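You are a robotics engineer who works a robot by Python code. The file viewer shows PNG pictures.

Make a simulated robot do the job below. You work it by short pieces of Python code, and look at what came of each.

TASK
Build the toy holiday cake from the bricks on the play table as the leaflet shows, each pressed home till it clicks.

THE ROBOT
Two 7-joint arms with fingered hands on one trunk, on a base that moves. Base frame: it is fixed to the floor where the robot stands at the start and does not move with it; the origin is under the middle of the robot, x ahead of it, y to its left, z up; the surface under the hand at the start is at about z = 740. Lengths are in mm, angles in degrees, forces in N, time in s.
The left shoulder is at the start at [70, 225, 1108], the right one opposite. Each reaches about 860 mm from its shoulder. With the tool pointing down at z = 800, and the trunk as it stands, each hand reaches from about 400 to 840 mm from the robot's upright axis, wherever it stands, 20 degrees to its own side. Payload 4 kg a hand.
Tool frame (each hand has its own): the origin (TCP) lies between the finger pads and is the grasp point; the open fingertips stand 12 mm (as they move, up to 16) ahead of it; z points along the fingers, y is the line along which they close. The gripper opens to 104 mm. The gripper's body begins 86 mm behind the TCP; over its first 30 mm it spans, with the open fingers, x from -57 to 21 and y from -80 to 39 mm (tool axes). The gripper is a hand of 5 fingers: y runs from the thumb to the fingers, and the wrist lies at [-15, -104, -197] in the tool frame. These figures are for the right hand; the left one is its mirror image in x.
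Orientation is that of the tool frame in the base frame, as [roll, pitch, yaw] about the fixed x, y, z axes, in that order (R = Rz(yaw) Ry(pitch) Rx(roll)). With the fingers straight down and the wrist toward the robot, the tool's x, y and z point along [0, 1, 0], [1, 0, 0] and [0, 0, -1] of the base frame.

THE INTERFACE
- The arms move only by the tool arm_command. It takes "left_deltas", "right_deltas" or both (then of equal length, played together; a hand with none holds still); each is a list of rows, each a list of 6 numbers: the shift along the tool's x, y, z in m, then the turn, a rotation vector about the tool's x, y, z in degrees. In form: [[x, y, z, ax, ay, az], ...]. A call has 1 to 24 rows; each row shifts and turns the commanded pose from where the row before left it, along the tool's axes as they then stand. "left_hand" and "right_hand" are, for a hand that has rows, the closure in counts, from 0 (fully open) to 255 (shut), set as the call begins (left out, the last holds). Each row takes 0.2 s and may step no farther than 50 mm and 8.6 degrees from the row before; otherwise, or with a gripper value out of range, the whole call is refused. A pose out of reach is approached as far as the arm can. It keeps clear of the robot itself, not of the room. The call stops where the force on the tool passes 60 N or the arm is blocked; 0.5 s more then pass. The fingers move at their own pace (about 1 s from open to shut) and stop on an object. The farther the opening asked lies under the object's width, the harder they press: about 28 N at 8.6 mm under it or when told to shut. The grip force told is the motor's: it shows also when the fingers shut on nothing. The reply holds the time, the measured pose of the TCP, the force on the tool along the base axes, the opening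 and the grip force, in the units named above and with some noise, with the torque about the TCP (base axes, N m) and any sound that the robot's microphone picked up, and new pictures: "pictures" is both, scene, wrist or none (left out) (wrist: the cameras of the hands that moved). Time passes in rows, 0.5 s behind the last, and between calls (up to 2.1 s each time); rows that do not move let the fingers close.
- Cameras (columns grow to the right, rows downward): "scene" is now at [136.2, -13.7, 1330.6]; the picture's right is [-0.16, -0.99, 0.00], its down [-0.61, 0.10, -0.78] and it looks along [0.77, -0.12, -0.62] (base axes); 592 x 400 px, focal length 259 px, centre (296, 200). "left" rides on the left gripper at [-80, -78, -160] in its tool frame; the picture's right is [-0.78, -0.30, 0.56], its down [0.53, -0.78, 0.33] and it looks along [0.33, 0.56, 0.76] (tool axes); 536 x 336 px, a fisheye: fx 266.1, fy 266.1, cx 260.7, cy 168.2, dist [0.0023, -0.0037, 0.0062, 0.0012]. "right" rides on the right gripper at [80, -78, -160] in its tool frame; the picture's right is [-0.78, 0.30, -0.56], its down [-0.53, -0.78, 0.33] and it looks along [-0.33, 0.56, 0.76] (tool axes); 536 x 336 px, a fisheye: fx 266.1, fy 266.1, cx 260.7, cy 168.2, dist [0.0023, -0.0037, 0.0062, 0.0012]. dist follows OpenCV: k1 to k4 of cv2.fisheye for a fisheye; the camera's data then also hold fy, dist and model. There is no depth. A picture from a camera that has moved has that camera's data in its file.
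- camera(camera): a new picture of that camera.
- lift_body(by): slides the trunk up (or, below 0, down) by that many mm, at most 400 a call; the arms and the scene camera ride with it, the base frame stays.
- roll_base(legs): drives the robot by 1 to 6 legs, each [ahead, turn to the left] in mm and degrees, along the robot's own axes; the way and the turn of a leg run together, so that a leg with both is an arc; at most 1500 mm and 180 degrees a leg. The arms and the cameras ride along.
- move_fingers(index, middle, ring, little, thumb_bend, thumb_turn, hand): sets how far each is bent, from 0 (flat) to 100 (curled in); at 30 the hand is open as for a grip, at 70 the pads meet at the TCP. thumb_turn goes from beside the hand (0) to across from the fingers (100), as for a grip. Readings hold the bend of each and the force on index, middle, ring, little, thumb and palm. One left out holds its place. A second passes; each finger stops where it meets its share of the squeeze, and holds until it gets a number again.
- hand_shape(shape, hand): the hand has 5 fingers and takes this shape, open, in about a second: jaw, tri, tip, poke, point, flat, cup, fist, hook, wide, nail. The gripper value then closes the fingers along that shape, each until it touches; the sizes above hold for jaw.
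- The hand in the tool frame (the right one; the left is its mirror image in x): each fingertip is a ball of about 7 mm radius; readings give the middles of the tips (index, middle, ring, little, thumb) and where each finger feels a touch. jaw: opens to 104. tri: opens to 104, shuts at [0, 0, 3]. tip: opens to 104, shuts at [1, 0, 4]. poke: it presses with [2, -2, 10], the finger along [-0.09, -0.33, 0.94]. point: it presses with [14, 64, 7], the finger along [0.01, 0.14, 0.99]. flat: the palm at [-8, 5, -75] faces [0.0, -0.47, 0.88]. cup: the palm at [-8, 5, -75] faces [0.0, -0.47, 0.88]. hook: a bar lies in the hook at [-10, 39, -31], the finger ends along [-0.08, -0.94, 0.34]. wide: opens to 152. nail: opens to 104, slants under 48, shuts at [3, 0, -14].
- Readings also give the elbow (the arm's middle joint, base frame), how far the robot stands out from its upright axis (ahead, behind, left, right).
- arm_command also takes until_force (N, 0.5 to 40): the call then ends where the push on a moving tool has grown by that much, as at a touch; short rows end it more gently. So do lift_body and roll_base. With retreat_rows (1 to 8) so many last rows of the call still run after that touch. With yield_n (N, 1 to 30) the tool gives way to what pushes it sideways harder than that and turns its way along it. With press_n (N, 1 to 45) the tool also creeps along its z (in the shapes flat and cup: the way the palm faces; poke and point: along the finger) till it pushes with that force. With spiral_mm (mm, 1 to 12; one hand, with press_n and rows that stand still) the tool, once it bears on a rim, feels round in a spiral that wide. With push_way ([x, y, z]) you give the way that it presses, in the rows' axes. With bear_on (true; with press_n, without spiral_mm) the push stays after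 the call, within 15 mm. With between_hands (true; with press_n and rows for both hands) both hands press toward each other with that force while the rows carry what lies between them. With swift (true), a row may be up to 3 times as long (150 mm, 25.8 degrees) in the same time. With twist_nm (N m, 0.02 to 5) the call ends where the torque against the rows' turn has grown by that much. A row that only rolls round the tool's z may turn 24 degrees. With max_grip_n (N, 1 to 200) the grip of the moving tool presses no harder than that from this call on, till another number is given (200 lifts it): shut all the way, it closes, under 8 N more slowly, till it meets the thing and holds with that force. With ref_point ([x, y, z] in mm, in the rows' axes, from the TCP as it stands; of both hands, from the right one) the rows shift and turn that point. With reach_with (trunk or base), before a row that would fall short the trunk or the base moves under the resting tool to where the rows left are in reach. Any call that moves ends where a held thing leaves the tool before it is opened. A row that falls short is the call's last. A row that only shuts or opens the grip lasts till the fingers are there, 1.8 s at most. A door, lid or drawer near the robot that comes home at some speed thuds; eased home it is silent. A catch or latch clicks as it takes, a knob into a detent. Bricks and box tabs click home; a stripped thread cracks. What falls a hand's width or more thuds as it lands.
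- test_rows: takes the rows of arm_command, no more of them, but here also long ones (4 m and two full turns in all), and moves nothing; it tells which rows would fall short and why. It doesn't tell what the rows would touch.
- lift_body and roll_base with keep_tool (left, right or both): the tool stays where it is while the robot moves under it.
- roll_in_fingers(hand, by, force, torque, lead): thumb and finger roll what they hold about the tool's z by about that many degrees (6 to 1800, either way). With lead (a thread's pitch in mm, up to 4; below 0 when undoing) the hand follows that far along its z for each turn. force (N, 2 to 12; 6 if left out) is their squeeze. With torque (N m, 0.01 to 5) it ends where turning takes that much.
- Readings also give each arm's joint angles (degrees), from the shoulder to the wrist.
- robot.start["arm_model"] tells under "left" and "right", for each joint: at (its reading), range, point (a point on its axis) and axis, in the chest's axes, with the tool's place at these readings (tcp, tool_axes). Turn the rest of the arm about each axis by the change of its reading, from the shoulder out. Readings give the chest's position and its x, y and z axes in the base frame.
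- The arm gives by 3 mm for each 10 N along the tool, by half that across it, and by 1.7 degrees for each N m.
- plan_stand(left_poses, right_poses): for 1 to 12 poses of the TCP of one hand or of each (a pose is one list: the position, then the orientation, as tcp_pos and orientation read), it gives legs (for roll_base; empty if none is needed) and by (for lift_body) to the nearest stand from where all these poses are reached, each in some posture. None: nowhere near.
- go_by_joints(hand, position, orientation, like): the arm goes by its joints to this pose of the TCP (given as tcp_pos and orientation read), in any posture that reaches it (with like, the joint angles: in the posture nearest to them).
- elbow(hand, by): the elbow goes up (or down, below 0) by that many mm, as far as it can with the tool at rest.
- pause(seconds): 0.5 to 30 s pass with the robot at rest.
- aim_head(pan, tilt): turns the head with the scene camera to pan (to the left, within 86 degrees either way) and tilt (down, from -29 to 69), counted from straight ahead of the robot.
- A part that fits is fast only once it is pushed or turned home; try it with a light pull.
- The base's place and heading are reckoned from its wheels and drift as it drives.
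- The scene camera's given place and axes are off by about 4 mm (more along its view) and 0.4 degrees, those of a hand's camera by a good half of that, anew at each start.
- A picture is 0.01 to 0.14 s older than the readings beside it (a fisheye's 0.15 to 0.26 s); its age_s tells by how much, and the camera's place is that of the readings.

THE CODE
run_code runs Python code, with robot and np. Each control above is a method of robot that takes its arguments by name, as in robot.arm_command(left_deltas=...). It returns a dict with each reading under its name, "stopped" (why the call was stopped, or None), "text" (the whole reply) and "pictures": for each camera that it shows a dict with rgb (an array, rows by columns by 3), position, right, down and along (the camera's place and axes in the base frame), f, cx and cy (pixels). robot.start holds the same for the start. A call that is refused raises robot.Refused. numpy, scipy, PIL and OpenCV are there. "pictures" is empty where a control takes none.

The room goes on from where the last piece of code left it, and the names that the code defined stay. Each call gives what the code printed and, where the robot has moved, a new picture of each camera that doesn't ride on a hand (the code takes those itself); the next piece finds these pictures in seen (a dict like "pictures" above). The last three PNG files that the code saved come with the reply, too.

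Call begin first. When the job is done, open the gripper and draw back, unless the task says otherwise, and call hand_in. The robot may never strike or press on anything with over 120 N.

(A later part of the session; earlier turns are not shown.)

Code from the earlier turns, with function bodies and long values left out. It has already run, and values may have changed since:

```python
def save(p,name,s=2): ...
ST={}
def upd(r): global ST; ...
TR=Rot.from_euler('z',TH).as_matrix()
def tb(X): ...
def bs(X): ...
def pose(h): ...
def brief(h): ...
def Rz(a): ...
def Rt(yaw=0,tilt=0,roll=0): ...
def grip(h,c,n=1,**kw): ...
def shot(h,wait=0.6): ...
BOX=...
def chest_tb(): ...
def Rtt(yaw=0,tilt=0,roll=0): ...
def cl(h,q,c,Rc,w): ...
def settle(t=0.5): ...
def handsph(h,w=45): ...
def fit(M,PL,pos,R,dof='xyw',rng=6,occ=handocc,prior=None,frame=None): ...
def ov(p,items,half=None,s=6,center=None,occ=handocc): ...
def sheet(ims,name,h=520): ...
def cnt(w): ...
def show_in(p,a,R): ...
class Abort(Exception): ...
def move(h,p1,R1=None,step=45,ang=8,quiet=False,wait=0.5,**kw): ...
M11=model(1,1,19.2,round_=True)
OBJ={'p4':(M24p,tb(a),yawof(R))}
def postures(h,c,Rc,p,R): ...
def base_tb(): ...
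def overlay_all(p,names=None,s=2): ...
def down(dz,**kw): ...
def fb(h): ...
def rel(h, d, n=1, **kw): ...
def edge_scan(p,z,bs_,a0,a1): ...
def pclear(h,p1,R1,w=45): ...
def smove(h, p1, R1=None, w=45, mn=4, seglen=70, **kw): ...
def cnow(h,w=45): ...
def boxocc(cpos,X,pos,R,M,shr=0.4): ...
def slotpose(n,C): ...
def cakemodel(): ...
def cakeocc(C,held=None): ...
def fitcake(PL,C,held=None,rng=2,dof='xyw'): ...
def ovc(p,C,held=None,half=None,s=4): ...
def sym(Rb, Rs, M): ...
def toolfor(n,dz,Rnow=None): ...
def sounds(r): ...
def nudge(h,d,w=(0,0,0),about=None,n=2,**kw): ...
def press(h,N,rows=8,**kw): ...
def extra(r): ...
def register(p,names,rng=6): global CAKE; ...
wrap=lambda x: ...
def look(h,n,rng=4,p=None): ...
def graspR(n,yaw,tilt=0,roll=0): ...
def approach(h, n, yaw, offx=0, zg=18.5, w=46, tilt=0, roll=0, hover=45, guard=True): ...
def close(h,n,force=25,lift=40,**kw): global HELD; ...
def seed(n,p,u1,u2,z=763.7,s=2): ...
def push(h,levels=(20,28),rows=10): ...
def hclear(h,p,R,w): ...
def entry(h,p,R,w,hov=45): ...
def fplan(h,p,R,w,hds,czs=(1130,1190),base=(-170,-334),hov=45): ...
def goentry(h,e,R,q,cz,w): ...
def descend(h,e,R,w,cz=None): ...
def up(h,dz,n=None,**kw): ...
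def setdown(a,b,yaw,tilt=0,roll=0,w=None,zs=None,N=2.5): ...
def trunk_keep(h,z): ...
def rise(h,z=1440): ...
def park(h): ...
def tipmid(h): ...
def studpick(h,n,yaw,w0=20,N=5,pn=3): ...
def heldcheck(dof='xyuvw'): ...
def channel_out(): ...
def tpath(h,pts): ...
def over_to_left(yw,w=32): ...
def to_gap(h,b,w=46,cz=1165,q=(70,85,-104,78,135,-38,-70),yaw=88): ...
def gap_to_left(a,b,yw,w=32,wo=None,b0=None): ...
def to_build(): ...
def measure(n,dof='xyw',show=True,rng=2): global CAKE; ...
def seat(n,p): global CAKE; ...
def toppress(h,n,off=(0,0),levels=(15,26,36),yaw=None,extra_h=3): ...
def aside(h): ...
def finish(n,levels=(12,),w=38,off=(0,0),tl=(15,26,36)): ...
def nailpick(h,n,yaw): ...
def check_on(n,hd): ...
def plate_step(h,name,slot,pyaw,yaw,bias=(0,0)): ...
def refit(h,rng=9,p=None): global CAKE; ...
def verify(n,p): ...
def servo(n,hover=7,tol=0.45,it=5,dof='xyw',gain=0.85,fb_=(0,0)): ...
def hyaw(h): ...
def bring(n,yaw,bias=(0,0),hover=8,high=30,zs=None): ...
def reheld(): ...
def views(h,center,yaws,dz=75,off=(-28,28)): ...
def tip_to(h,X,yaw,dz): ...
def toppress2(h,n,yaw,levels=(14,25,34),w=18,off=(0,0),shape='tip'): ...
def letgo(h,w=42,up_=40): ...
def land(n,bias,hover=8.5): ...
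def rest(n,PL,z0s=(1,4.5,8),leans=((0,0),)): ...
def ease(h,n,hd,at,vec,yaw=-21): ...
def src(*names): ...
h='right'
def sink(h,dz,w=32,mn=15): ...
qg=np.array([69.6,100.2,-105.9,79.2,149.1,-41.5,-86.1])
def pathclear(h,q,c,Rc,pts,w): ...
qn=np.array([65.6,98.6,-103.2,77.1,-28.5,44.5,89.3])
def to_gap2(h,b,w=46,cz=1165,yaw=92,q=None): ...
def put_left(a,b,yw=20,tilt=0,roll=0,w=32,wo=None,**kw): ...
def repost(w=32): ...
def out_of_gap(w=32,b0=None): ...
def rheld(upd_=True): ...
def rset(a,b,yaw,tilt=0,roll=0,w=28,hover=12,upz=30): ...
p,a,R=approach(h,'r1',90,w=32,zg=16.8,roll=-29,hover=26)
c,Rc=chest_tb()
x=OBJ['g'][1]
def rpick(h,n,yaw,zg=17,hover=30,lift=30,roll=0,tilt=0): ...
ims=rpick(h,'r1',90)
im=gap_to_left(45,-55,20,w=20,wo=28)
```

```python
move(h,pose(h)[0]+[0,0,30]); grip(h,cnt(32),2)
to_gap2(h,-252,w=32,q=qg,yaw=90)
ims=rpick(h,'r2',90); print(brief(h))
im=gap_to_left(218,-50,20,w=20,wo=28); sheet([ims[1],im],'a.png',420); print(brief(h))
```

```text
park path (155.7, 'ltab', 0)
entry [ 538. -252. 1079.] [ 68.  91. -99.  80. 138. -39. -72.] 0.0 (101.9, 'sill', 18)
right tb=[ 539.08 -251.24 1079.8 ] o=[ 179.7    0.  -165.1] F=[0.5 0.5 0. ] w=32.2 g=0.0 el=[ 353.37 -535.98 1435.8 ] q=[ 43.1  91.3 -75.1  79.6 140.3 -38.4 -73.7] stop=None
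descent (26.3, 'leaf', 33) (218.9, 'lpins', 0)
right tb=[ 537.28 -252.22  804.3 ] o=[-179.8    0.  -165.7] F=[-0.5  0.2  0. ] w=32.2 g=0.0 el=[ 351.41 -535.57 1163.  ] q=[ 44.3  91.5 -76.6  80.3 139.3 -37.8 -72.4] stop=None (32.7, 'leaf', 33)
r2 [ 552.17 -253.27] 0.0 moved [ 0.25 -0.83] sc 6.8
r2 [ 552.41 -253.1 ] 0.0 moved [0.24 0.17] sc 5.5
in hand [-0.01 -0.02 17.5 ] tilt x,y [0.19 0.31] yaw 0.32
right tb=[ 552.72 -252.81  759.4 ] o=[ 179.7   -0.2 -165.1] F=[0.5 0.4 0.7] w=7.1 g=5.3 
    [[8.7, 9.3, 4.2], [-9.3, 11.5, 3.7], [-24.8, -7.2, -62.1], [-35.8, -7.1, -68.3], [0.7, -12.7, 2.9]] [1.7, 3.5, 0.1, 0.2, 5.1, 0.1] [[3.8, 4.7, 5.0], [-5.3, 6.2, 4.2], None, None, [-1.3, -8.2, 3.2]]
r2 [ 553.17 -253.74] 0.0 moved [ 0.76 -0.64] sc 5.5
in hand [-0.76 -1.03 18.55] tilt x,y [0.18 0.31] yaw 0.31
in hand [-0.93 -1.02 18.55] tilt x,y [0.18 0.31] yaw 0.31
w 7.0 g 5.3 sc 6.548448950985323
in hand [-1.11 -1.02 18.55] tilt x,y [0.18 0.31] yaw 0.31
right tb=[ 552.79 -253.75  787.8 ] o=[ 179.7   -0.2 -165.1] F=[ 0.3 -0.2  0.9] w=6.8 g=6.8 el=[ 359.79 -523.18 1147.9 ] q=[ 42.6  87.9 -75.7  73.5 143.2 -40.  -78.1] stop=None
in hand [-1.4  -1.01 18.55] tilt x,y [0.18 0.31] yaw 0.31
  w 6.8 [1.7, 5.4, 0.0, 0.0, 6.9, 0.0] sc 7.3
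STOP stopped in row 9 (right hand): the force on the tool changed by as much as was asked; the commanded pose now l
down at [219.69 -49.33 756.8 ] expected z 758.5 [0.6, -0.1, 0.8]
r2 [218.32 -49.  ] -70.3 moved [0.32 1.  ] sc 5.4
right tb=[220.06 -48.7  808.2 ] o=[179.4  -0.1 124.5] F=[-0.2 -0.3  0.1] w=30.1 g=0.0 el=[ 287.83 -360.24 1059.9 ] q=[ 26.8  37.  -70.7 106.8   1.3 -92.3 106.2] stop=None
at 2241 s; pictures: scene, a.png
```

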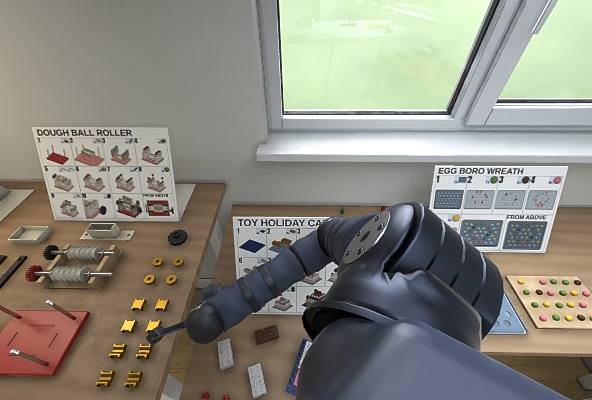

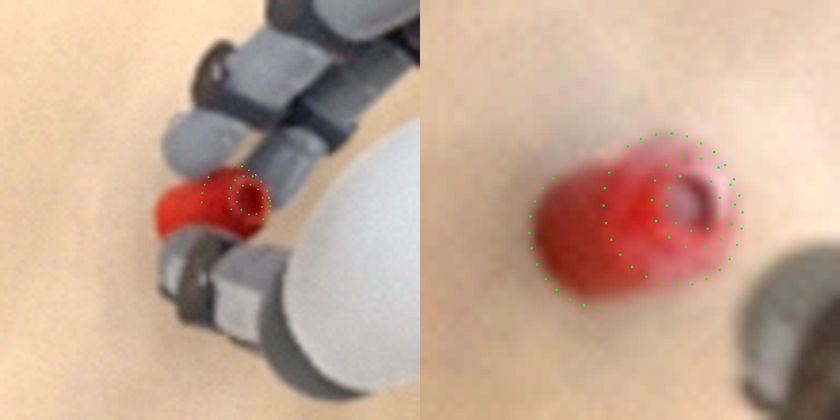

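```python
import time
move(h,pose(h)[0]+[0,0,60]); rise(h); park(h)
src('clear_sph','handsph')
x=OBJ['r4'][1]; cand=[]
for yw in range(-135,136,15):
    for tl in (-20,-10,0,10):
        for rl in (-36,-30,-24,24,30,36):
            R=Rtt(yw,tl,rl); cc=min(hclear('right',x+[0,0,16.5],R,28),hclear('right',x+[-5,0,42],R,28))
            if cc[0]>4: cand.append((yw,tl,rl,cc))
for cnd in cand: print(cnd)
```

```text
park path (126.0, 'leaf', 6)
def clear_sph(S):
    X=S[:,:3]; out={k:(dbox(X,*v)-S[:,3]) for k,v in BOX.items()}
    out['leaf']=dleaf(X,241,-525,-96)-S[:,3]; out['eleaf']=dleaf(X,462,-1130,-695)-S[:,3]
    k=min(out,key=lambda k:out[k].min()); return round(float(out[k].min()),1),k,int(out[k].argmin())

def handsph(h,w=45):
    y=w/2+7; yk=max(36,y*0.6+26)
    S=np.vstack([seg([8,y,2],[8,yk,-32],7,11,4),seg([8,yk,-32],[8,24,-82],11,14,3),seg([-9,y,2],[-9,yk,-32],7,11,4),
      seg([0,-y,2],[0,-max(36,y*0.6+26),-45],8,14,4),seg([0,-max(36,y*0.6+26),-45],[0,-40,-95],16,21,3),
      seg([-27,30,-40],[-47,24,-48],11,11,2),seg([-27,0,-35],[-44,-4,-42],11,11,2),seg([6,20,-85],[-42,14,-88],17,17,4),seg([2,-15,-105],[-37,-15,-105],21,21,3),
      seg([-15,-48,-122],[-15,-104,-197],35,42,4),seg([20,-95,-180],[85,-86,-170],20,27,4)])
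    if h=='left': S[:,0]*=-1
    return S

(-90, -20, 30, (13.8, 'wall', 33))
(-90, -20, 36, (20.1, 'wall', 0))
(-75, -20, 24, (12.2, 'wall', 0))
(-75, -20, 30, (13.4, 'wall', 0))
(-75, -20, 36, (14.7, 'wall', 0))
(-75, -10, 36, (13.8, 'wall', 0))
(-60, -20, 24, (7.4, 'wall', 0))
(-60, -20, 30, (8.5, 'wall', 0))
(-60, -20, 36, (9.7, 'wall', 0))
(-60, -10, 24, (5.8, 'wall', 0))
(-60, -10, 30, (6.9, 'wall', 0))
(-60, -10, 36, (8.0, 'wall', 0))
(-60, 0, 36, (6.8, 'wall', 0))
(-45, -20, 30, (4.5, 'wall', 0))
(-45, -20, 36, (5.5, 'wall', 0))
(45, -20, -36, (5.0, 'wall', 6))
at 2248 s; pictures: scene
```

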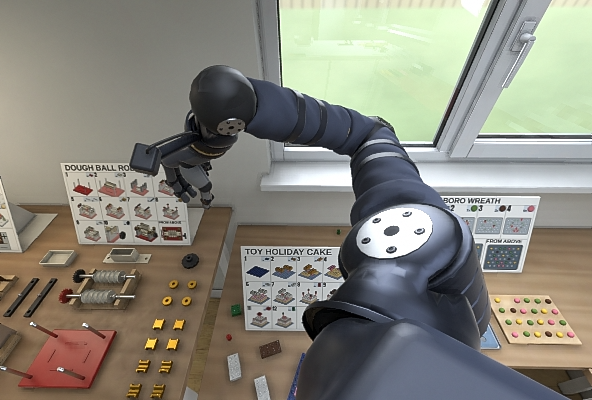

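```python
c,Rc=chest_tb(); print(BOX.keys())
for n in ('r4','g'):
  x=OBJ[n][1]; cand=[]
  for yw in range(30,106,15):
    for rl in (-35,-42,-50,-57):
        R=Rtt(yw,0,rl); P=x+[0,0,13]-3.5*R[:,2]; H=handsph('right',28); H[:,:3]=H[:,:3]@R.T+P
        cc=min(hclear('right',P,R,28),hclear('right',P+[-8,0,22],R,28)); zt=np.min((H[:,2]-H[:,3])[1:]-740)
        if cc[0]>5: print(n,yw,rl,cc,'table',zt.round(1))
```

```text
dict_keys(['wall', 'wallL', 'win', 'sill', 'ltab', 'foot', 'lparts', 'lpins', 'lleaf', 'efoot', 'gus1_0', 'gus1_1', 'gus1_2', 'gus1_3', 'gus2_0', 'gus2_1', 'gus2_2', 'gus2_3', 'tray'])
r4 45 -57 (6.2, 'wall', 6) table 4.9
r4 60 -42 (6.0, 'wall', 16) table 6.1
r4 60 -50 (11.1, 'wall', 6) table 6.0
r4 60 -57 (12.7, 'wall', 6) table 4.9
g 30 -35 (9.0, 'wall', 8) table 6.2
g 30 -42 (11.0, 'wall', 8) table 6.1
g 30 -50 (13.2, 'wall', 8) table 6.0
g 30 -57 (14.9, 'wall', 8) table 4.9
g 45 -35 (12.6, 'wall', 16) table 6.2
g 45 -42 (18.6, 'wall', 16) table 6.1
g 45 -50 (22.4, 'wall', 6) table 6.0
g 45 -57 (11.3, 'foot', 33) table 4.9
g 60 -35 (16.1, 'wall', 16) table 6.2
g 60 -42 (6.9, 'gus2_1', 33) table 6.1
g 75 -35 (21.0, 'wall', 16) table 6.2
g 75 -42 (29.1, 'gus2_0', 33) table 6.1
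g 75 -50 (17.5, 'gus2_0', 33) table 6.0
g 75 -57 (6.6, 'foot', 33) table 4.9
g 90 -35 (25.9, 'wall', 18) table 6.2
g 90 -42 (33.6, 'wall', 18) table 6.1
g 90 -50 (36.6, 'foot', 33) table 6.0
g 90 -57 (15.1, 'foot', 33) table 4.9
g 105 -35 (25.2, 'wall', 18) table 6.2
g 105 -42 (32.7, 'wall', 18) table 6.1
g 105 -50 (41.2, 'wall', 18) table 6.0
g 105 -57 (43.8, 'wall', 9) table 4.9
at 2248 s; pictures: none, as the robot has not moved
```

```python
x=OBJ['r4'][1]; R4=Rtt(60,0,-50); P4=x+[0,0,13]-3.5*R4[:,2]
PATH4=[(P4,R4),(P4+[-10,0,22],R4),([590,-612,785],Rtt(62,0,-42)),([480,-612,800],Rtt(68,0,-15)),([380,-612,803],Rtt(72,0,0)),([270,-610,803],Rtt(76))]
for hd in (0,20,35):
    for cz in (1130,1190,1250):
        cc=np.array([c[0],c[1],cz+0.]); res=[]
        for q in postures(h,cc,Rz(hd),P4,R4):
            c0=cl(h,q,cc,Rz(hd),28)
            if c0[0]>5: res.append((q.round().astype(int),pathclear(h,q,cc,Rz(hd),PATH4,28)))
        res.sort(key=lambda r:-(r[1][0][0]+0.3*min(r[1][2],30)-r[1][1]))
        for r in res[:2]: print(hd,cz,*r)
```

```text
0 1130 [  66   14  -72   16  117  -17 -113] ((16.1, 'wall', 6), np.float64(0.0), 26, array([  88,   74, -112,  107,  117,  -44,  -62]))
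0 1130 [  72   14 -119   16    2   14   46] ((16.1, 'wall', 6), np.float64(0.0), 2, array([ 114,   67, -145,  107,  -47,   34,  108]))
20 1130 [ 61  57 -88  58  35  -6  -6] ((16.1, 'wall', 6), np.float64(0.0), 27, array([  86,  108, -113,  117,  116,  -45,  -67]))
20 1130 [ 58  57 -83  58  42  -7 -16] ((16.1, 'wall', 6), np.float64(0.0), 27, array([  71,  107, -101,  117,  122,  -40,  -71]))
20 1190 [ 53  50 -81  45  56   0 -31] ((16.1, 'wall', 6), np.float64(0.0), 28, array([ 39,  99, -84, 111, 136, -27, -87]))
20 1190 [  64   49 -109   45  -81   -8  124] ((16.1, 'wall', 6), np.float64(0.0), 18, array([  92,  103, -128,  111,  -61,   36,  105]))
20 1250 [  57   34 -123   19 -106  -18  167] ((16.1, 'wall', 6), np.float64(0.0), 22, array([ 23,  92, -75, 103, -35,  23,  81]))
20 1250 [  56   35 -120   19   69   18  -12] ((16.1, 'wall', 6), np.float64(0.0), 19, array([ 31,  92, -83, 103, 145, -23, -99]))
35 1130 [ 47  80 -84  69 -39  -8  76] ((16.1, 'wall', 6), np.float64(0.0), 23, array([  9, 124, -84, 118,  29,  33,  28]))
35 1130 [ 16  76 -43  69  13  -6  14] ((16.1, 'wall', 6), np.float64(0.0), 20, array([  64,  127, -108,  118,  -40,   36,   87]))
35 1190 [ 42  72 -85  58 108  11 -69] ((16.1, 'wall', 6), np.float64(0.0), 32, array([ 18, 113, -91, 112,  26,  28,  27]))
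35 1190 [ 35  71 -74  58 108   9 -73] ((16.1, 'wall', 6), np.float64(0.0), 32, array([ 12, 113, -87, 112,  31,  29,  22]))
35 1250 [ 38  61 -86  41  84  16 -43] ((16.1, 'wall', 6), np.float64(0.0), 31, array([  47,  105, -116,  104,   13,   24,   34]))
35 1250 [ 34  61 -78  41  77  14 -41] ((16.1, 'wall', 6), np.float64(0.0), 37, array([  38,  104, -110,  104,   20,   24,   29]))
at 2248 s; pictures: none, as the robot has not moved
```

```python
xg=OBJ['g'][1]
for hd,cz,q0 in ((20,1130,[71,107,-101,117,122,-40,-71]),(20,1190,[39,99,-84,111,136,-27,-87]),(20,1190,[92,103,-128,111,-61,36,105]),(30,1190,[60,110,-110,111,130,-35,-80]),(30,1190,[60,110,-110,111,-40,35,90]),(35,1250,[47,105,-116,104,13,24,34])):
    cc=np.array([c[0],c[1],cz+0.])
    for yw,rl in ((75,-29),(90,-28)):
        Rg_=Rtt(yw,0,rl)
        PG=[([270,-610,803],Rtt(76)),([490,-605,803],Rtt(70)),([545,-560,800],Rtt(yw-5,0,-8)),([590,-470,790],Rtt(yw,0,-20)),(xg+[0,0,42],Rg_),(xg+[0,0,16],Rg_)]
        print(hd,cz,yw,pathclear(h,q0,cc,Rz(hd),PG,30))
```

```text
20 1130 75 ((11.4, 'leaf', 38), np.float64(0.0), 31, array([ 71,  43, -93,  48, 117, -27, -79]))
20 1130 90 ((11.1, 'leaf', 39), np.float64(0.0), 29, array([  69,   37,  -84,   31,  132,  -46, -110]))
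20 1190 75 ((-7.1, 'leaf', 38), np.float64(0.0), 29, array([ 58,  35, -70,  34, 109, -31, -91]))
20 1190 90 ((-18.6, 'leaf', 39), np.float64(9.6), 10, array([  62,   26,  -62,   12,  119,  -50, -123]))
20 1190 75 ((-4.8, 'leaf', 38), np.float64(0.0), 17, array([  70,   35, -109,   34,  -26,   24,   74]))
20 1190 90 ((-16.1, 'leaf', 39), np.float64(9.6), 10, array([  67,   27, -109,   12,  -13,   47,   52]))
30 1190 75 ((11.8, 'leaf', 38), np.float64(0.0), 16, array([ 65,  54, -99,  50, 142, -18, -97]))
30 1190 90 ((15.1, 'leaf', 39), np.float64(0.0), 8, array([  63,   49,  -95,   34,  156,  -39, -123]))
30 1190 75 ((11.4, 'leaf', 38), np.float64(0.0), 35, array([ 63,  55, -95,  50, -43,  19,  85]))
30 1190 90 ((14.4, 'leaf', 39), np.float64(0.0), 32, array([ 61,  49, -91,  34, -29,  39,  58]))
35 1250 75 ((3.9, 'leaf', 38), np.float64(0.0), 35, array([ 48,  54, -81,  40, -31,  21,  67]))
35 1250 90 ((-4.7, 'leaf', 39), np.float64(0.0), 12, array([ 51,  43, -79,  14, -24,  47,  45]))
at 2248 s; pictures: none, as the robot has not moved
```

```python
E=np.array([538,-420,805.]); goentry(h,E,Rtt(92),list(qn),1165,32); descend(h,E,Rtt(92),32); print(brief(h),cnow(h,32))
grip(h,cnt(32),2)
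smove(h,bs([600,-440,790]),Rt(88,0,-18),w=32,step=15,ang=5); print(brief(h),cnow(h,32))
p,a,R=look(h,'g'); c,Rc=chest_tb(); x=OBJ['g'][1]
for yw,rl in ((90,-25),(85,-26),(80,-27)):
    print(yw,rl,pathclear(h,ST['right_joint angles'],c,Rc,[(tb(pose(h)[0]),Rtt(88,0,-18)),(x+[0,0,42],Rtt(yw,0,rl)),(x+[0,0,16],Rtt(yw,0,rl))],32),tpath(h,[(x+[0,0,42],Rt(yw,0,rl)),(x+[0,0,16],Rt(yw,0,rl))]))
save(p,'a.png')
```

```text
entry [ 538. -420. 1080.] [  66.  104. -108.   73.  -21.   51.   78.] 0.0 (64.5, 'wallL', 16)
right tb=[ 538.08 -419.05 1079.7 ] o=[-179.8    0.  -163.3] F=[-0.4  0.6 -0.4] w=30.2 g=0.0 el=[ 315.28 -589.75 1465.3 ] q=[  60.9  103.8 -104.9   72.9  -18.8   50.4   76.5] stop=None
descent (32.2, 'leaf', 33) (216.8, 'lpins', 0)
right tb=[ 539.46 -422.5   805.2 ] o=[-179.8    0.  -163.3] F=[-0.1  0.   0.3] w=30.2 g=0.0 el=[ 318.99 -589.78 1193.7 ] q=[  62.7  103.6 -106.8   72.4  -18.8   50.5   76. ] stop=None (36.2, 'leaf', 33)
right tb=[ 598.23 -437.31  789.8 ] o=[ 179.5   17.9 -167.9] F=[0.1 0.1 0.6] w=33.3 g=0.0 el=[ 310.48 -597.9  1175.6 ] q=[  73.6  104.2 -118.8   71.4   -8.9   34.9   58.4] stop=None (43.7, 'sill', 28)
g [ 647.24 -446.7 ] 0.0 moved [-4.87 -2.87] sc -0.0
90 -25 ((18.3, 'sill', 29), np.float64(0.0), 2, array([  84,   92, -145,   54,   23,   40,   32])) every row is in reach
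85 -26 ((17.6, 'wall', 16), np.float64(0.0), 2, array([  90,   95, -145,   60,   18,   32,   35])) every row is in reach
80 -27 ((16.8, 'wall', 16), np.float64(0.0), 3, array([  93,   98, -144,   64,   13,   24,   39])) every row is in reach
at 2260 s; pictures: scene, a.png
```

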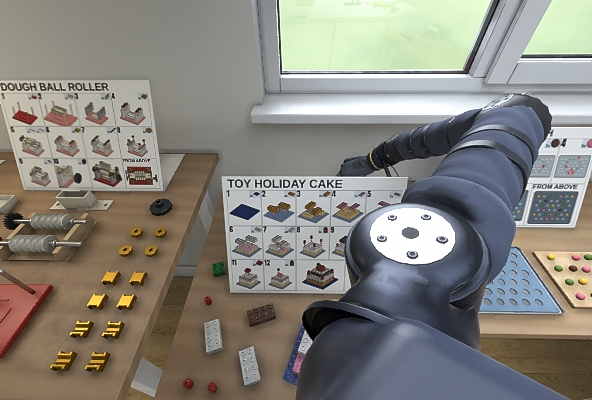

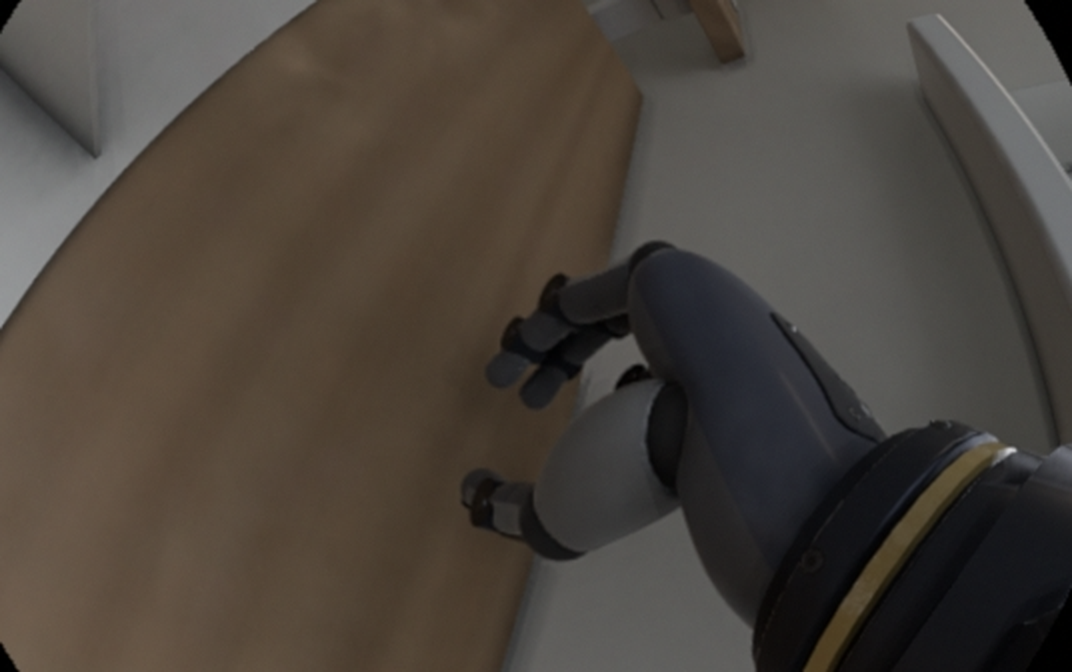

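```python
OBJ['g']=(OBJ['g'][0],np.array([653.0,-444.5,740.]),0.)
smove(h,bs([640,-450,785]),Rt(86,0,-26),w=32,step=10,ang=5)
p,a,R=look(h,'g'); sheet([ov(p,[(M11,a,R)],half=70,s=4)],'a.png',520); print(brief(h),cnow(h,32))
```

```text
g [ 654.13 -445.6 ] 0.0 moved [ 1.13 -1.1 ] sc 6.1
right tb=[ 640.95 -452.6   785.6 ] o=[-179.7   26.1 -169.4] F=[ 0.2 -0.1 -0.3] w=33.3 g=0.0 el=[ 318.51 -588.83 1162.5 ] q=[  81.1  101.8 -127.3   65.6    0.    30.9   46.6] stop=None (25.6, 'wall', 16)
at 2263 s; pictures: scene, a.png
```

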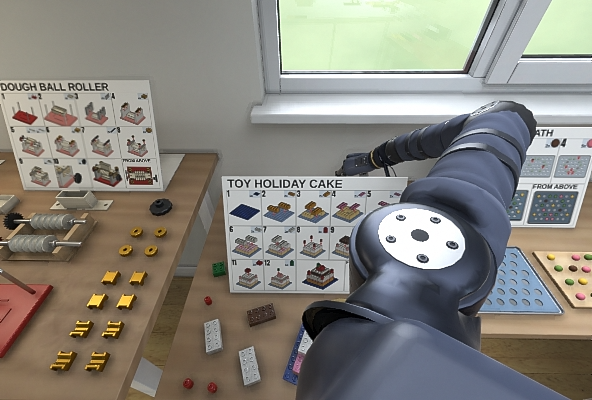

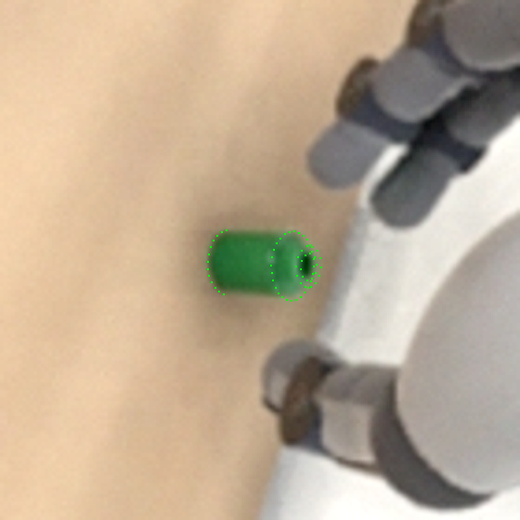

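```python
p,a,R=approach(h,'g',86,w=32,zg=17,roll=-26,hover=26); im=ov(p,[(M11,a,R)],half=45,s=6); print(brief(h),cnow(h,32))
ims=close(h,'g',force=7,lift=12); ims=[im,ims[0],rheld(False)]; sheet(ims,'a.png',440); print(cnow(h,20))
if ST['right_grip_width']>4:
    smove(h,bs([610,-410,775]),Rt(88,0,-24),w=20,step=10,ang=5)
    ims.append(rset(556,-350,90,roll=-21)); print(brief(h),cnow(h,30)); sheet(ims,'a.png',400)
```

```text
g [ 653.37 -445.68] 0.0 moved [-0.76 -0.08] sc 5.9
g [ 653.47 -445.29] 0.0 moved [0.1  0.39] sc 5.9
g [ 653.16 -445.03] 0.0 moved [-0.31  0.26] sc 6.0
in hand [ 6.04 -1.12 14.91] tilt x,y [-25.15  -0.09] yaw -4.01
right tb=[ 652.74 -444.19  756.6 ] o=[-179.9   26.1 -169. ] F=[-0.2  0.   1.6] w=33.4 g=0.1 el=[ 345.93 -549.55 1150.7 ] q=[  85.9   93.2 -143.9   57.2   21.6   34.6   33.3] stop=None (13.5, 'wall', 16)
right tb=[ 650.73 -443.98  755.8 ] o=[-179.8   26.  -169.1] F=[-0.7 -0.7  2. ] w=8.1 g=7.5 
    [[8.4, 6.3, 3.5], [-9.1, 8.5, 4.4], [-25.0, -6.8, -61.2], [-35.9, -7.9, -67.8], [-0.3, -15.4, 3.1]] [4.0, 4.0, 0.0, 0.0, 6.6, 0.1] [[7.5, 4.6, 7.7], [-6.8, 3.5, 3.3], None, None, [-1.1, -9.5, 2.9]]
g [ 652.91 -448.2 ] 0.0 moved [-0.25 -3.17] sc 6.3
in hand [ 4.78 -4.27 14.95] tilt x,y [-25.1   -0.14] yaw -4.09
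in hand [ 5.15 -4.61 14.77] tilt x,y [-25.1   -0.14] yaw -4.09
w 7.2 g 4.3 sc 5.986267720887221
in hand [ 6.75 -3.07 13.4 ] tilt x,y [-38.74  -5.67] yaw -6.85
  lean in room [16.04 -6.63] sc [np.float64(6.1), np.float64(6.1), np.float64(6.3)] [1.1, 3.7, 0.0, 0.0, 4.8, 0.0]
(12.9, 'wall', 16)
Traceback (most recent call last):
  File "code177", line 5, in <module>
    ims.append(rset(556,-350,90,roll=-21)); print(brief(h),cnow(h,30)); sheet(ims,'a.png',400)
               ~~~~^^^^^^^^^^^^^^^^^^^^^^
  File "code164", line 3, in rset
    smove(h,pt+[0,0,hover+6],R,step=12,ang=5,w=20); smove(h,pt+[0,0,5],R,step=6,w=20)
    ~~~~~^^^^^^^^^^^^^^^^^^^^^^^^^^^^^^^^^^^^^^^^^
  File "code49", line 17, in smove
    if cc[0]<mn: raise Abort(f'clearance {cc} at {tb(pt)}')
                 ^^^^^^^^^^^^^^^^^^^^^^^^^^^^^^^^^^^^^^^^^^
Abort: clearance (-5.1, 'gus2_2', 33, np.float64(0.0)) at [ 555.1  -345.73  773.67]
at 2278 s; pictures: scene, a.png
```

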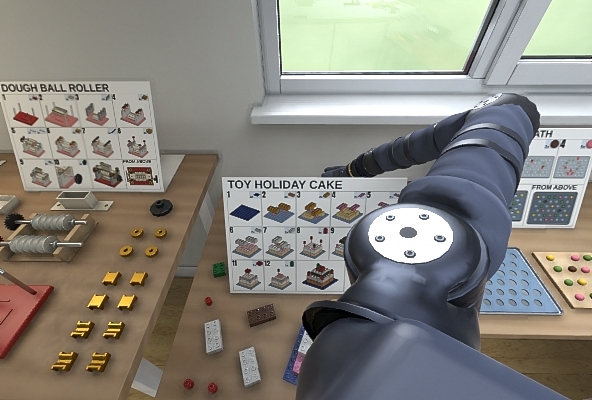

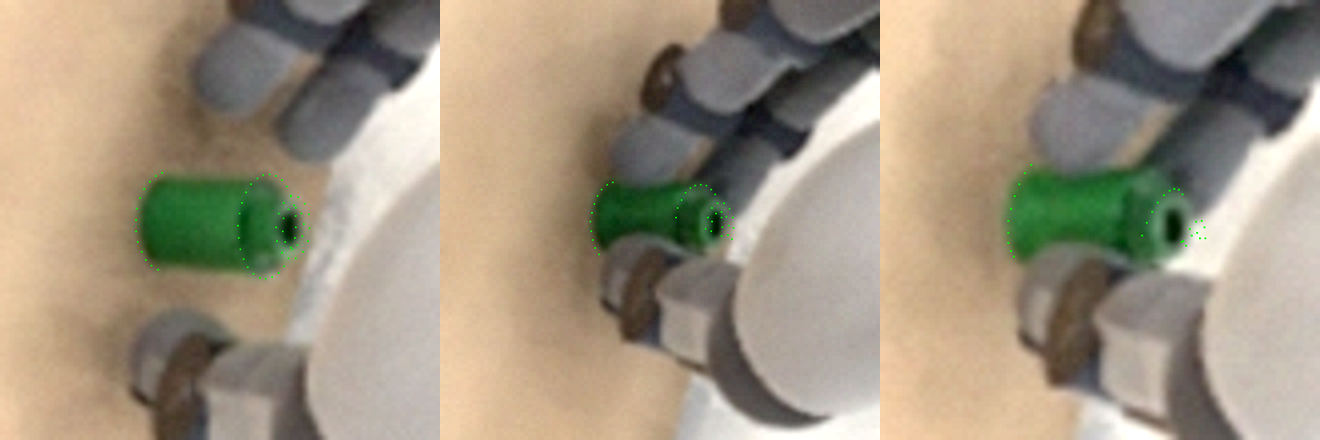

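```python
print(brief(h),cnow(h,20))
smove(h,bs([595,-340,778]),Rt(90,0,-19),w=20,step=10,ang=5); smove(h,bs([585,-270,778]),Rt(90,0,-19),w=20,step=10,ang=5)
im0=heldcheck()
im=rset(556,-255,90,roll=-20); print(brief(h),cnow(h,30)); sheet([im0,im],'a.png',400)
```

```text
right tb=[ 581.24 -377.23  774.1 ] o=[ 179.9   22.5 -166.7] F=[0.  0.4 0.4] w=7.3 g=5.6 el=[ 320.59 -586.37 1176.8 ] q=[  71.9  102.  -118.2   82.    -5.1   20.2   53. ] stop=None (21.3, 'gus2_2', 33)
in hand [ 5.18 -4.42 14.81] tilt x,y [-25.1   -0.14] yaw -4.09
  w 7.3 [0.7, 4.5, 0.0, 0.1, 4.8, 0.1] sc 5.8
STOP stopped in row 7 (right hand): the force on the tool changed by as much as was asked; the commanded pose now l
down at [ 556.57 -250.71  757.6 ] expected z 755.7 [-0.1, -0.5, 0.1]
g [ 558.54 -253.46] 0.0 moved [2.54 1.54] sc 6.3
right tb=[ 556.62 -250.92  786.1 ] o=[ 179.9   20.1 -165.6] F=[-0.6  0.3  0.2] w=27.5 g=0.1 el=[ 348.83 -545.55 1167.5 ] q=[ 57.3  93.4 -95.6  90.4 -56.9  12.5 111. ] stop=None (28.0, 'leaf', 37)
at 2294 s; pictures: scene, a.png
```

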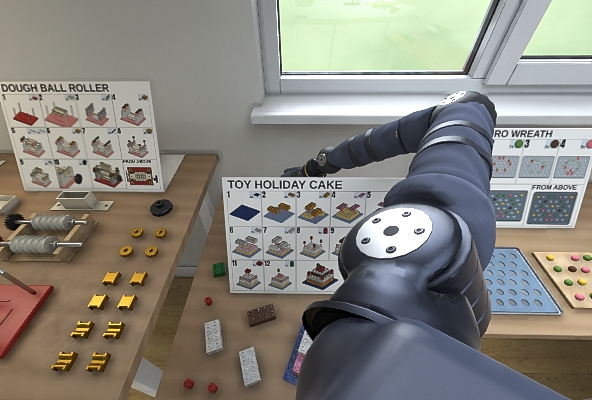

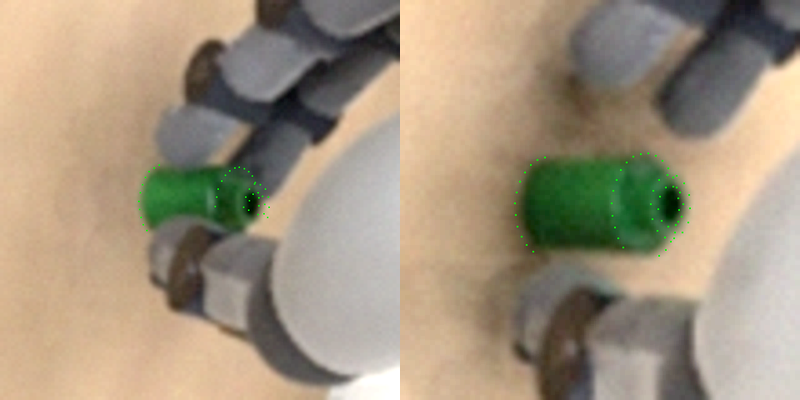

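```python
smove(h,bs([556,-253,790]),Rt(90,0,-10),w=32,step=10,ang=5)
ims=rpick(h,'g',90); print(brief(h))
im0=out_of_gap(20)
im=put_left(203,-112,42,w=20,wo=26); sheet([ims[1],im0,im],'a.png',400); print(brief(h))
```

```text
g [ 557.87 -253.18] 0.0 moved [-0.67  0.28] sc 6.7
g [ 559.63 -253.06] 0.0 moved [1.76 0.12] sc 5.3
in hand [-0.66  0.27 16.61] tilt x,y [-0.19 -0.1 ] yaw 0.11
right tb=[ 559.16 -254.27  756.1 ] o=[-179.9    0.2 -165.4] F=[ 0.8 -0.6  0.1] w=8.5 g=5.2 
    [[8.5, 8.1, 3.2], [-9.2, 10.3, 3.6], [-25.5, -6.7, -62.0], [-35.9, -7.7, -68.1], [0.2, -13.7, 3.0]] [2.2, 3.1, 0.0, 0.1, 5.0, 0.0] [[5.5, 3.7, 3.7], [-6.0, 4.4, 3.9], None, None, [-1.6, -9.1, 2.9]]
g [ 560.02 -254.96] 0.0 moved [ 0.39 -1.9 ] sc 5.3
in hand [-1.16 -1.66 16.56] tilt x,y [-0.19 -0.1 ] yaw 0.11
in hand [-1.26 -1.44 16.56] tilt x,y [-0.19 -0.1 ] yaw 0.11
w 8.4 g 5.0 sc 5.904108435684025
in hand [-1.27 -1.16 16.56] tilt x,y [-0.19 -0.1 ] yaw 0.11
right tb=[ 557.48 -251.97  788.1 ] o=[-179.9    0.2 -165.4] F=[0.4 0.4 0.4] w=7.7 g=7.1 el=[ 360.64 -513.48 1148.5 ] q=[ 59.2  86.9 -93.3  71.9 -35.3  39.7 100.8] stop=None
in hand [-1.02 -1.3  16.56] tilt x,y [-0.19 -0.1 ] yaw 0.11
  w 7.7 [4.0, 4.8, 0.1, 0.0, 6.8, 0.0] sc 6.4
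right tb=[ 319.93 -124.97 1094.  ] o=[179.9   0.3 171. ] F=[0.1 0.1 0.2] w=6.4 g=7.4 el=[ 365.46 -338.5  1574.4 ] q=[-50.8 133.4  -3.  128.7  -7.2 -34.5 133.6] stop=None
joint path [  49.   50.  -90.  139.   18. -112.  124.] (63.6, 'leaf', 6)
in hand [-1.42 -0.83 16.56] tilt x,y [-0.19 -0.1 ] yaw 0.11
  w 6.5 [2.3, 5.2, 0.1, 0.0, 6.1, 0.0] sc 10.2
every row is in reach
sink (40.9, 'leaf', 16) (287.8, 'lpins', 0)
STOP stopped in row 9 (right hand): the force on the tool changed by as much as was asked; the commanded pose now l
down at [ 203.08 -109.49  755.5 ] expected z 756.6 [0.7, 0.2, -0.4]
g [ 203.45 -109.92] -48.3 moved [0.45 2.08] sc 6.6
right tb=[ 203.72 -108.62  805.5 ] o=[179.8  -0.2 146.3] F=[ 0.4 -0.2 -0.1] w=25.8 g=0.1 el=[ 351.48 -359.78 1147.5 ] q=[  47.5   49.6 -107.7  117.6    0.2  -77.3  116.1] stop=None
at 2341 s; pictures: scene, a.png
```

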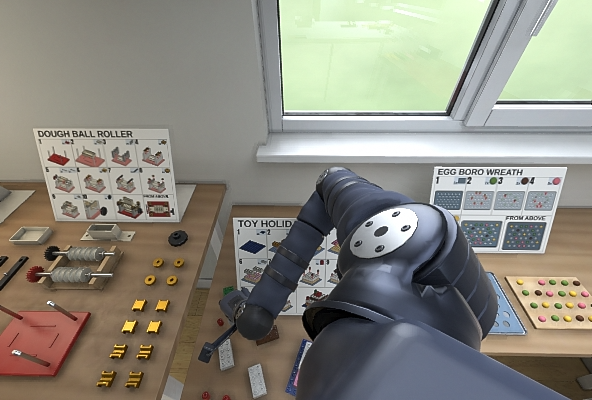

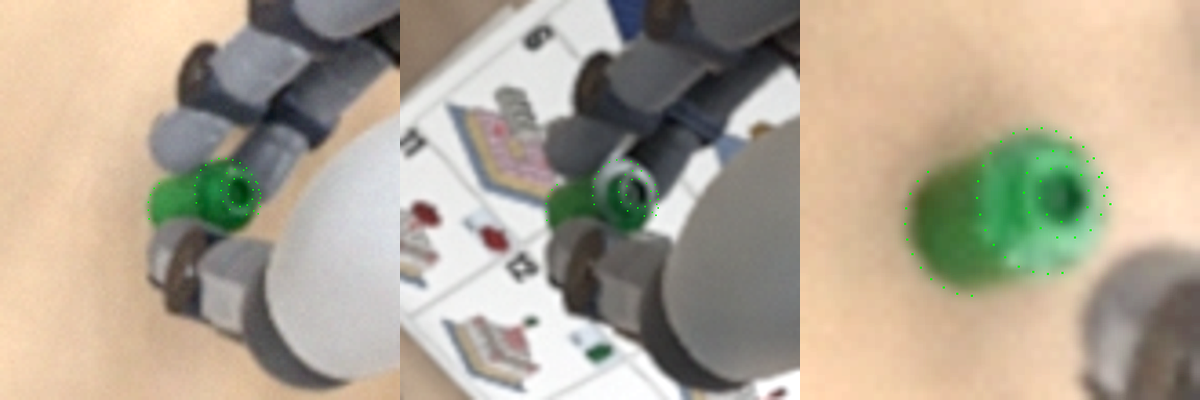

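```python
move(h,pose(h)[0]+[0,0,50]); rise(h); park(h)
r=upd(robot.roll_base(legs=[[0,float(21-base_tb()[1])]])); print(r['stopped']); settle(1); print(base_tb())
upd(robot.aim_head(pan=-35,tilt=45))
upd(robot.hand_shape(shape='tip',hand=h)); grip(h,cnt(30),3)
E=np.array([270,-610,803.]); goentry(h,E,Rtt(76),[71,107,-101,117,122,-40,-71],1130,30)
p=shot(h); overlay_all(p).save('a.png')
```

```text
park path (122.3, 'gus1_3', 16)
None
(array([-164.19, -325.11]), np.float64(22.082810062424244))
entry [ 270. -610. 1110.] [  71.  110. -102.  117.  123.  -40.  -73.] 0.0 (161.9, 'leaf', 6)
right tb=[ 269.36 -610.7  1110.4 ] o=[ 180.     0.  -179.4] F=[ 0.1  0.  -0.3] w=31.9 g=0.1 el=[  21.63 -833.   1466.7 ] q=[  69.   109.6 -100.9  116.9  123.9  -39.6  -73.7] stop=None
at 2361 s; pictures: scene, a.png
```

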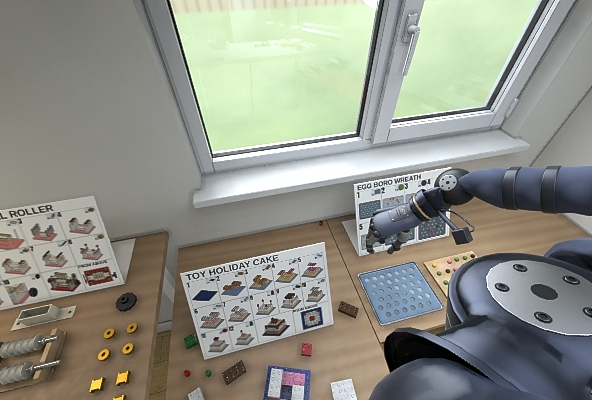

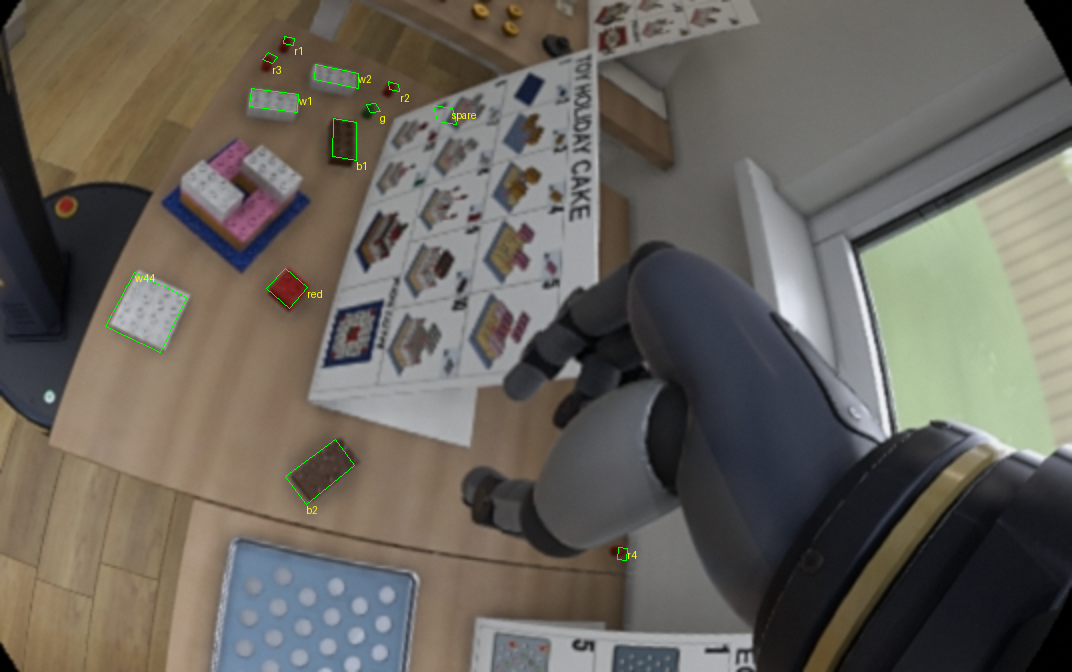

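```python
register(p,['w44','red','b2','b1','w1','w2'],rng=6)
descend(h,E,Rtt(76),30); print(brief(h),cnow(h,30))
smove(h,bs([380,-612,803]),Rt(72),w=30,step=15,ang=5)
smove(h,bs([480,-612,800]),Rt(68,0,-15),w=30,step=15,ang=5); print(brief(h),cnow(h,30))
smove(h,bs([590,-618,785]),Rt(62,0,-42),w=30,step=12,ang=4); print(brief(h),cnow(h,30))
p=shot(h); overlay_all(p).save('a.png'); print(ST['right_fingertips'])
```

```text
w44 [2.68 4.48] 7.1;  red [3.14 3.23] 7.3;  b2 [4.26 3.56] 5.5;  b1 [-2.51 -1.09] 7.1;  w1 [-0.87 -0.54] 6.8;  w2 [-2.84 -0.19] 6.4;
 reg dyaw 0.83 res [4.82 1.91 0.82 2.94 0.68 1.  ]
descent (38.3, 'leaf', 2) (123.1, 'lpins', 16)
right tb=[ 271.92 -608.25  803.4 ] o=[ 180.    -0.1 -178.9] F=[ 0.3 -0.4  0.5] w=31.9 g=0.0 el=[  21.78 -831.18 1160.1 ] q=[ 68.4 108.4 -99.8 116.3 124.  -39.9 -73.2] stop=None (36.9, 'leaf', 8)
right tb=[ 481.27 -610.97  799.3 ] o=[180.   15.3 173.6] F=[-0.7 -0.6  0.4] w=31.9 g=0.0 el=[ 137.78 -796.55 1114.7 ] q=[ 69.3  85.2 -91.8  88.2 117.5 -33.8 -68.1] stop=None (58.0, 'eleaf', 9)
right tb=[ 590.82 -618.75  784.9 ] o=[-179.8   42.2  167.5] F=[-0.3 -0.1  0.4] w=31.9 g=0.1 el=[ 183.97 -763.92 1085.4 ] q=[ 64.6  74.5 -92.4  80.2  54.  -10.7 -18.9] stop=None (40.5, 'eleaf', 26)
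[[-0.5, 21.6, 3.2], [-9.3, -4.6, -47.0], [-24.9, -7.0, -55.6], [-36.8, -7.8, -62.0], [0.1, -22.4, 2.9]]
at 2378 s; pictures: scene, a.png
```

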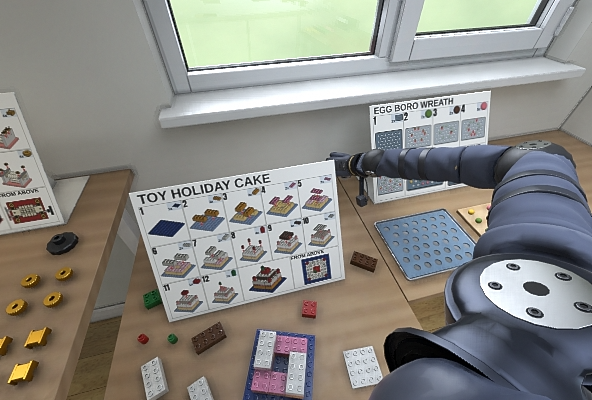

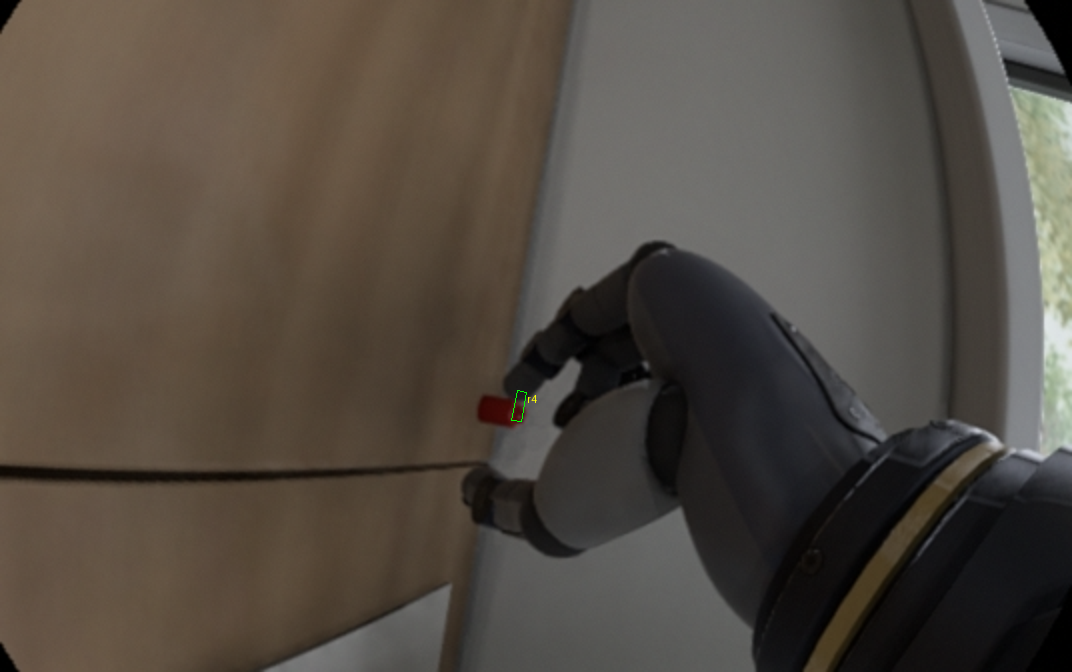

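```python
PL=[p]
for P,Rr in (([600,-585,790],Rt(50,0,-28)),([625,-600,790],Rt(70,0,-30)),([630,-618,775],Rt(60,0,-48))):
    print(pclear(h,bs(P),Rr,30))
    smove(h,bs(P),Rr,w=30,step=10,ang=4,mn=10); PL.append(shot(h))
x=OBJ['r4'][1]; ims=[]
for q in PL:
    a,R,sc=fit(M11,[q],bs(x),TR,'xy',rng=6); print(tb(a),round(sc,1),'cam',tb(q['position']).round())
a,R,sc=fit(M11,PL,bs(x),TR,'xyz',rng=5); print('joint',tb(a),sc)
sheet([ov(q,[(M11,a,R)],half=50,s=4) for q in PL],'a.png',380); print(brief(h),cnow(h,30))
```

```text
((49.6, 'eleaf', 26, np.float64(0.0)), np.float64(0.0))
((19.4, 'eleaf', 27, np.float64(0.0)), np.float64(0.0))
((26.7, 'eleaf', 27, np.float64(0.0)), np.float64(0.0))
[ 669.23 -613.34  740.  ] 7.9 cam [ 404. -610.  852.]
[ 667.76 -614.96  740.  ] 8.1 cam [ 436. -552.  896.]
[ 668.61 -613.48  740.  ] 8.9 cam [ 456. -623.  889.]
[ 667.5  -612.55  740.  ] 7.1 cam [ 438. -601.  826.]
joint [ 670.8  -613.41  738.42] 7.505113204104645
right tb=[ 629.3  -618.73  775.5 ] o=[-179.9   47.6  165.5] F=[ 0.6 -0.8  0.6] w=31.9 g=0.1 el=[ 196.87 -744.13 1051.5 ] q=[ 53.4  68.  -77.   72.1  40.5 -11.8 -13.6] stop=None (37.4, 'eleaf', 27)
at 2386 s; pictures: scene, a.png
```

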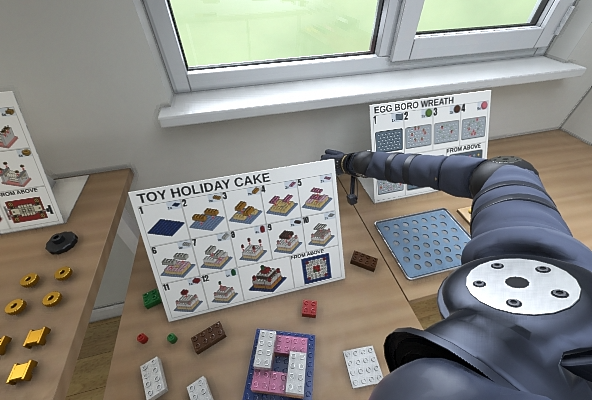

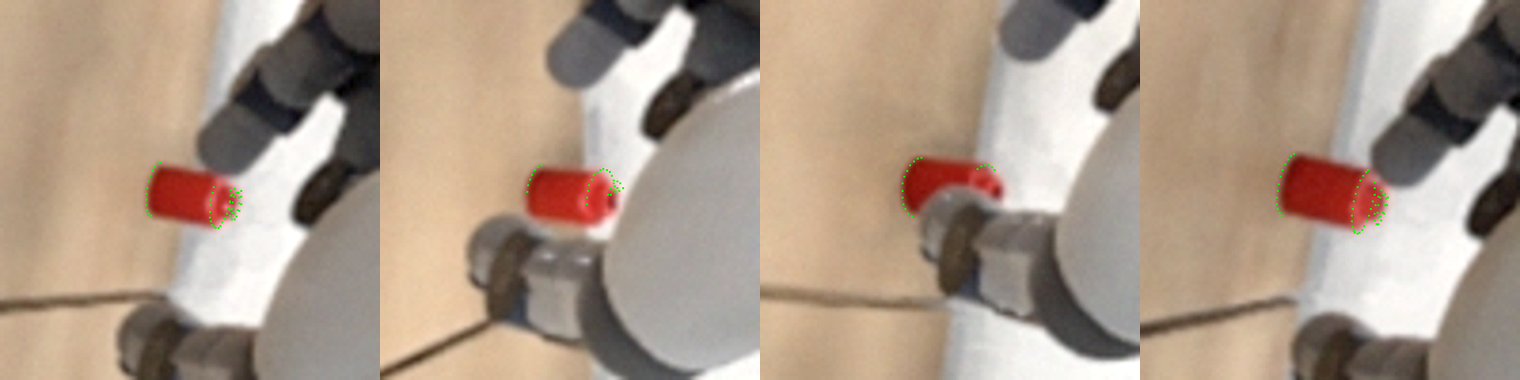

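```python
OBJ['r4']=(M11,np.array([668.8,-613.4,740.]),0.)
Rg=Rt(60,0,-48); P=bs(OBJ['r4'][1])+[0,0,12]-3.2*Rg[:,2]+0.3*Rg[:,1]
grip(h,cnt(28),2)
print(pclear(h,P,Rg,28))
smove(h,P-26*Rg[:,2],Rg,w=28,step=8)
q=shot(h); a,R,sc=fit(M11,[q],bs(OBJ['r4'][1]),TR,'xy',rng=3); print(tb(a),sc); show_in(q,a,R); print(brief(h))
ey=Rg[:,1]; dy=float((a-bs(OBJ['r4'][1]))@ey); P=P+dy*ey; print('dy',dy)
move(h,P,Rg,step=5,until_force=3)
q=shot(h); a,R,sc=fit(M11,[q],bs(OBJ['r4'][1]),TR,'xy',rng=3); print(tb(a),sc); show_in(q,a,R); fb(h); print(cnow(h,28), 'pinch centre',tb(q['pt']+q['Rt']@[0,0,3.2]))
sheet([ov(q,[(M11,a,R)],half=50,s=5)],'a.png',520)
```

```text
((11.1, 'wall', 6, np.float64(0.0)), np.float64(0.0))
[ 667.27 -613.29  740.  ] 7.561021092014654
in hand [ 8.57 -2.73 35.6 ] tilt x,y [-42.65   0.12] yaw -40.93
right tb=[ 650.92 -600.4   770.4 ] o=[179.9  48.2 165.2] F=[-0.3 -0.5  0.2] w=26.6 g=0.0 el=[ 213.25 -716.58 1042.1 ] q=[ 56.3  63.1 -79.3  66.3  42.8 -11.4 -16.1] stop=None
dy -0.6642714463623245
[ 665.17 -612.99  740.  ] 5.933916012845769
in hand [11.53 -0.39  7.44] tilt x,y [-42.68   0.11] yaw -40.96
right tb=[ 667.41 -614.37  754.4 ] o=[179.9  48.2 165.2] F=[ 0.7 -0.7  0.4] w=26.6 g=0.1 
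    [[-0.1, 21.1, 3.9], [-9.3, -4.6, -47.0], [-25.1, -6.9, -55.0], [-36.6, -8.3, -60.8], [0.3, -21.8, 3.1]] [0.1, 0.0, 0.0, 0.0, 0.1, 0.1] None
(12.7, 'wall', 6) pinch centre [ 669.28 -614.94  751.42]
at 2392 s; pictures: scene, a.png
```

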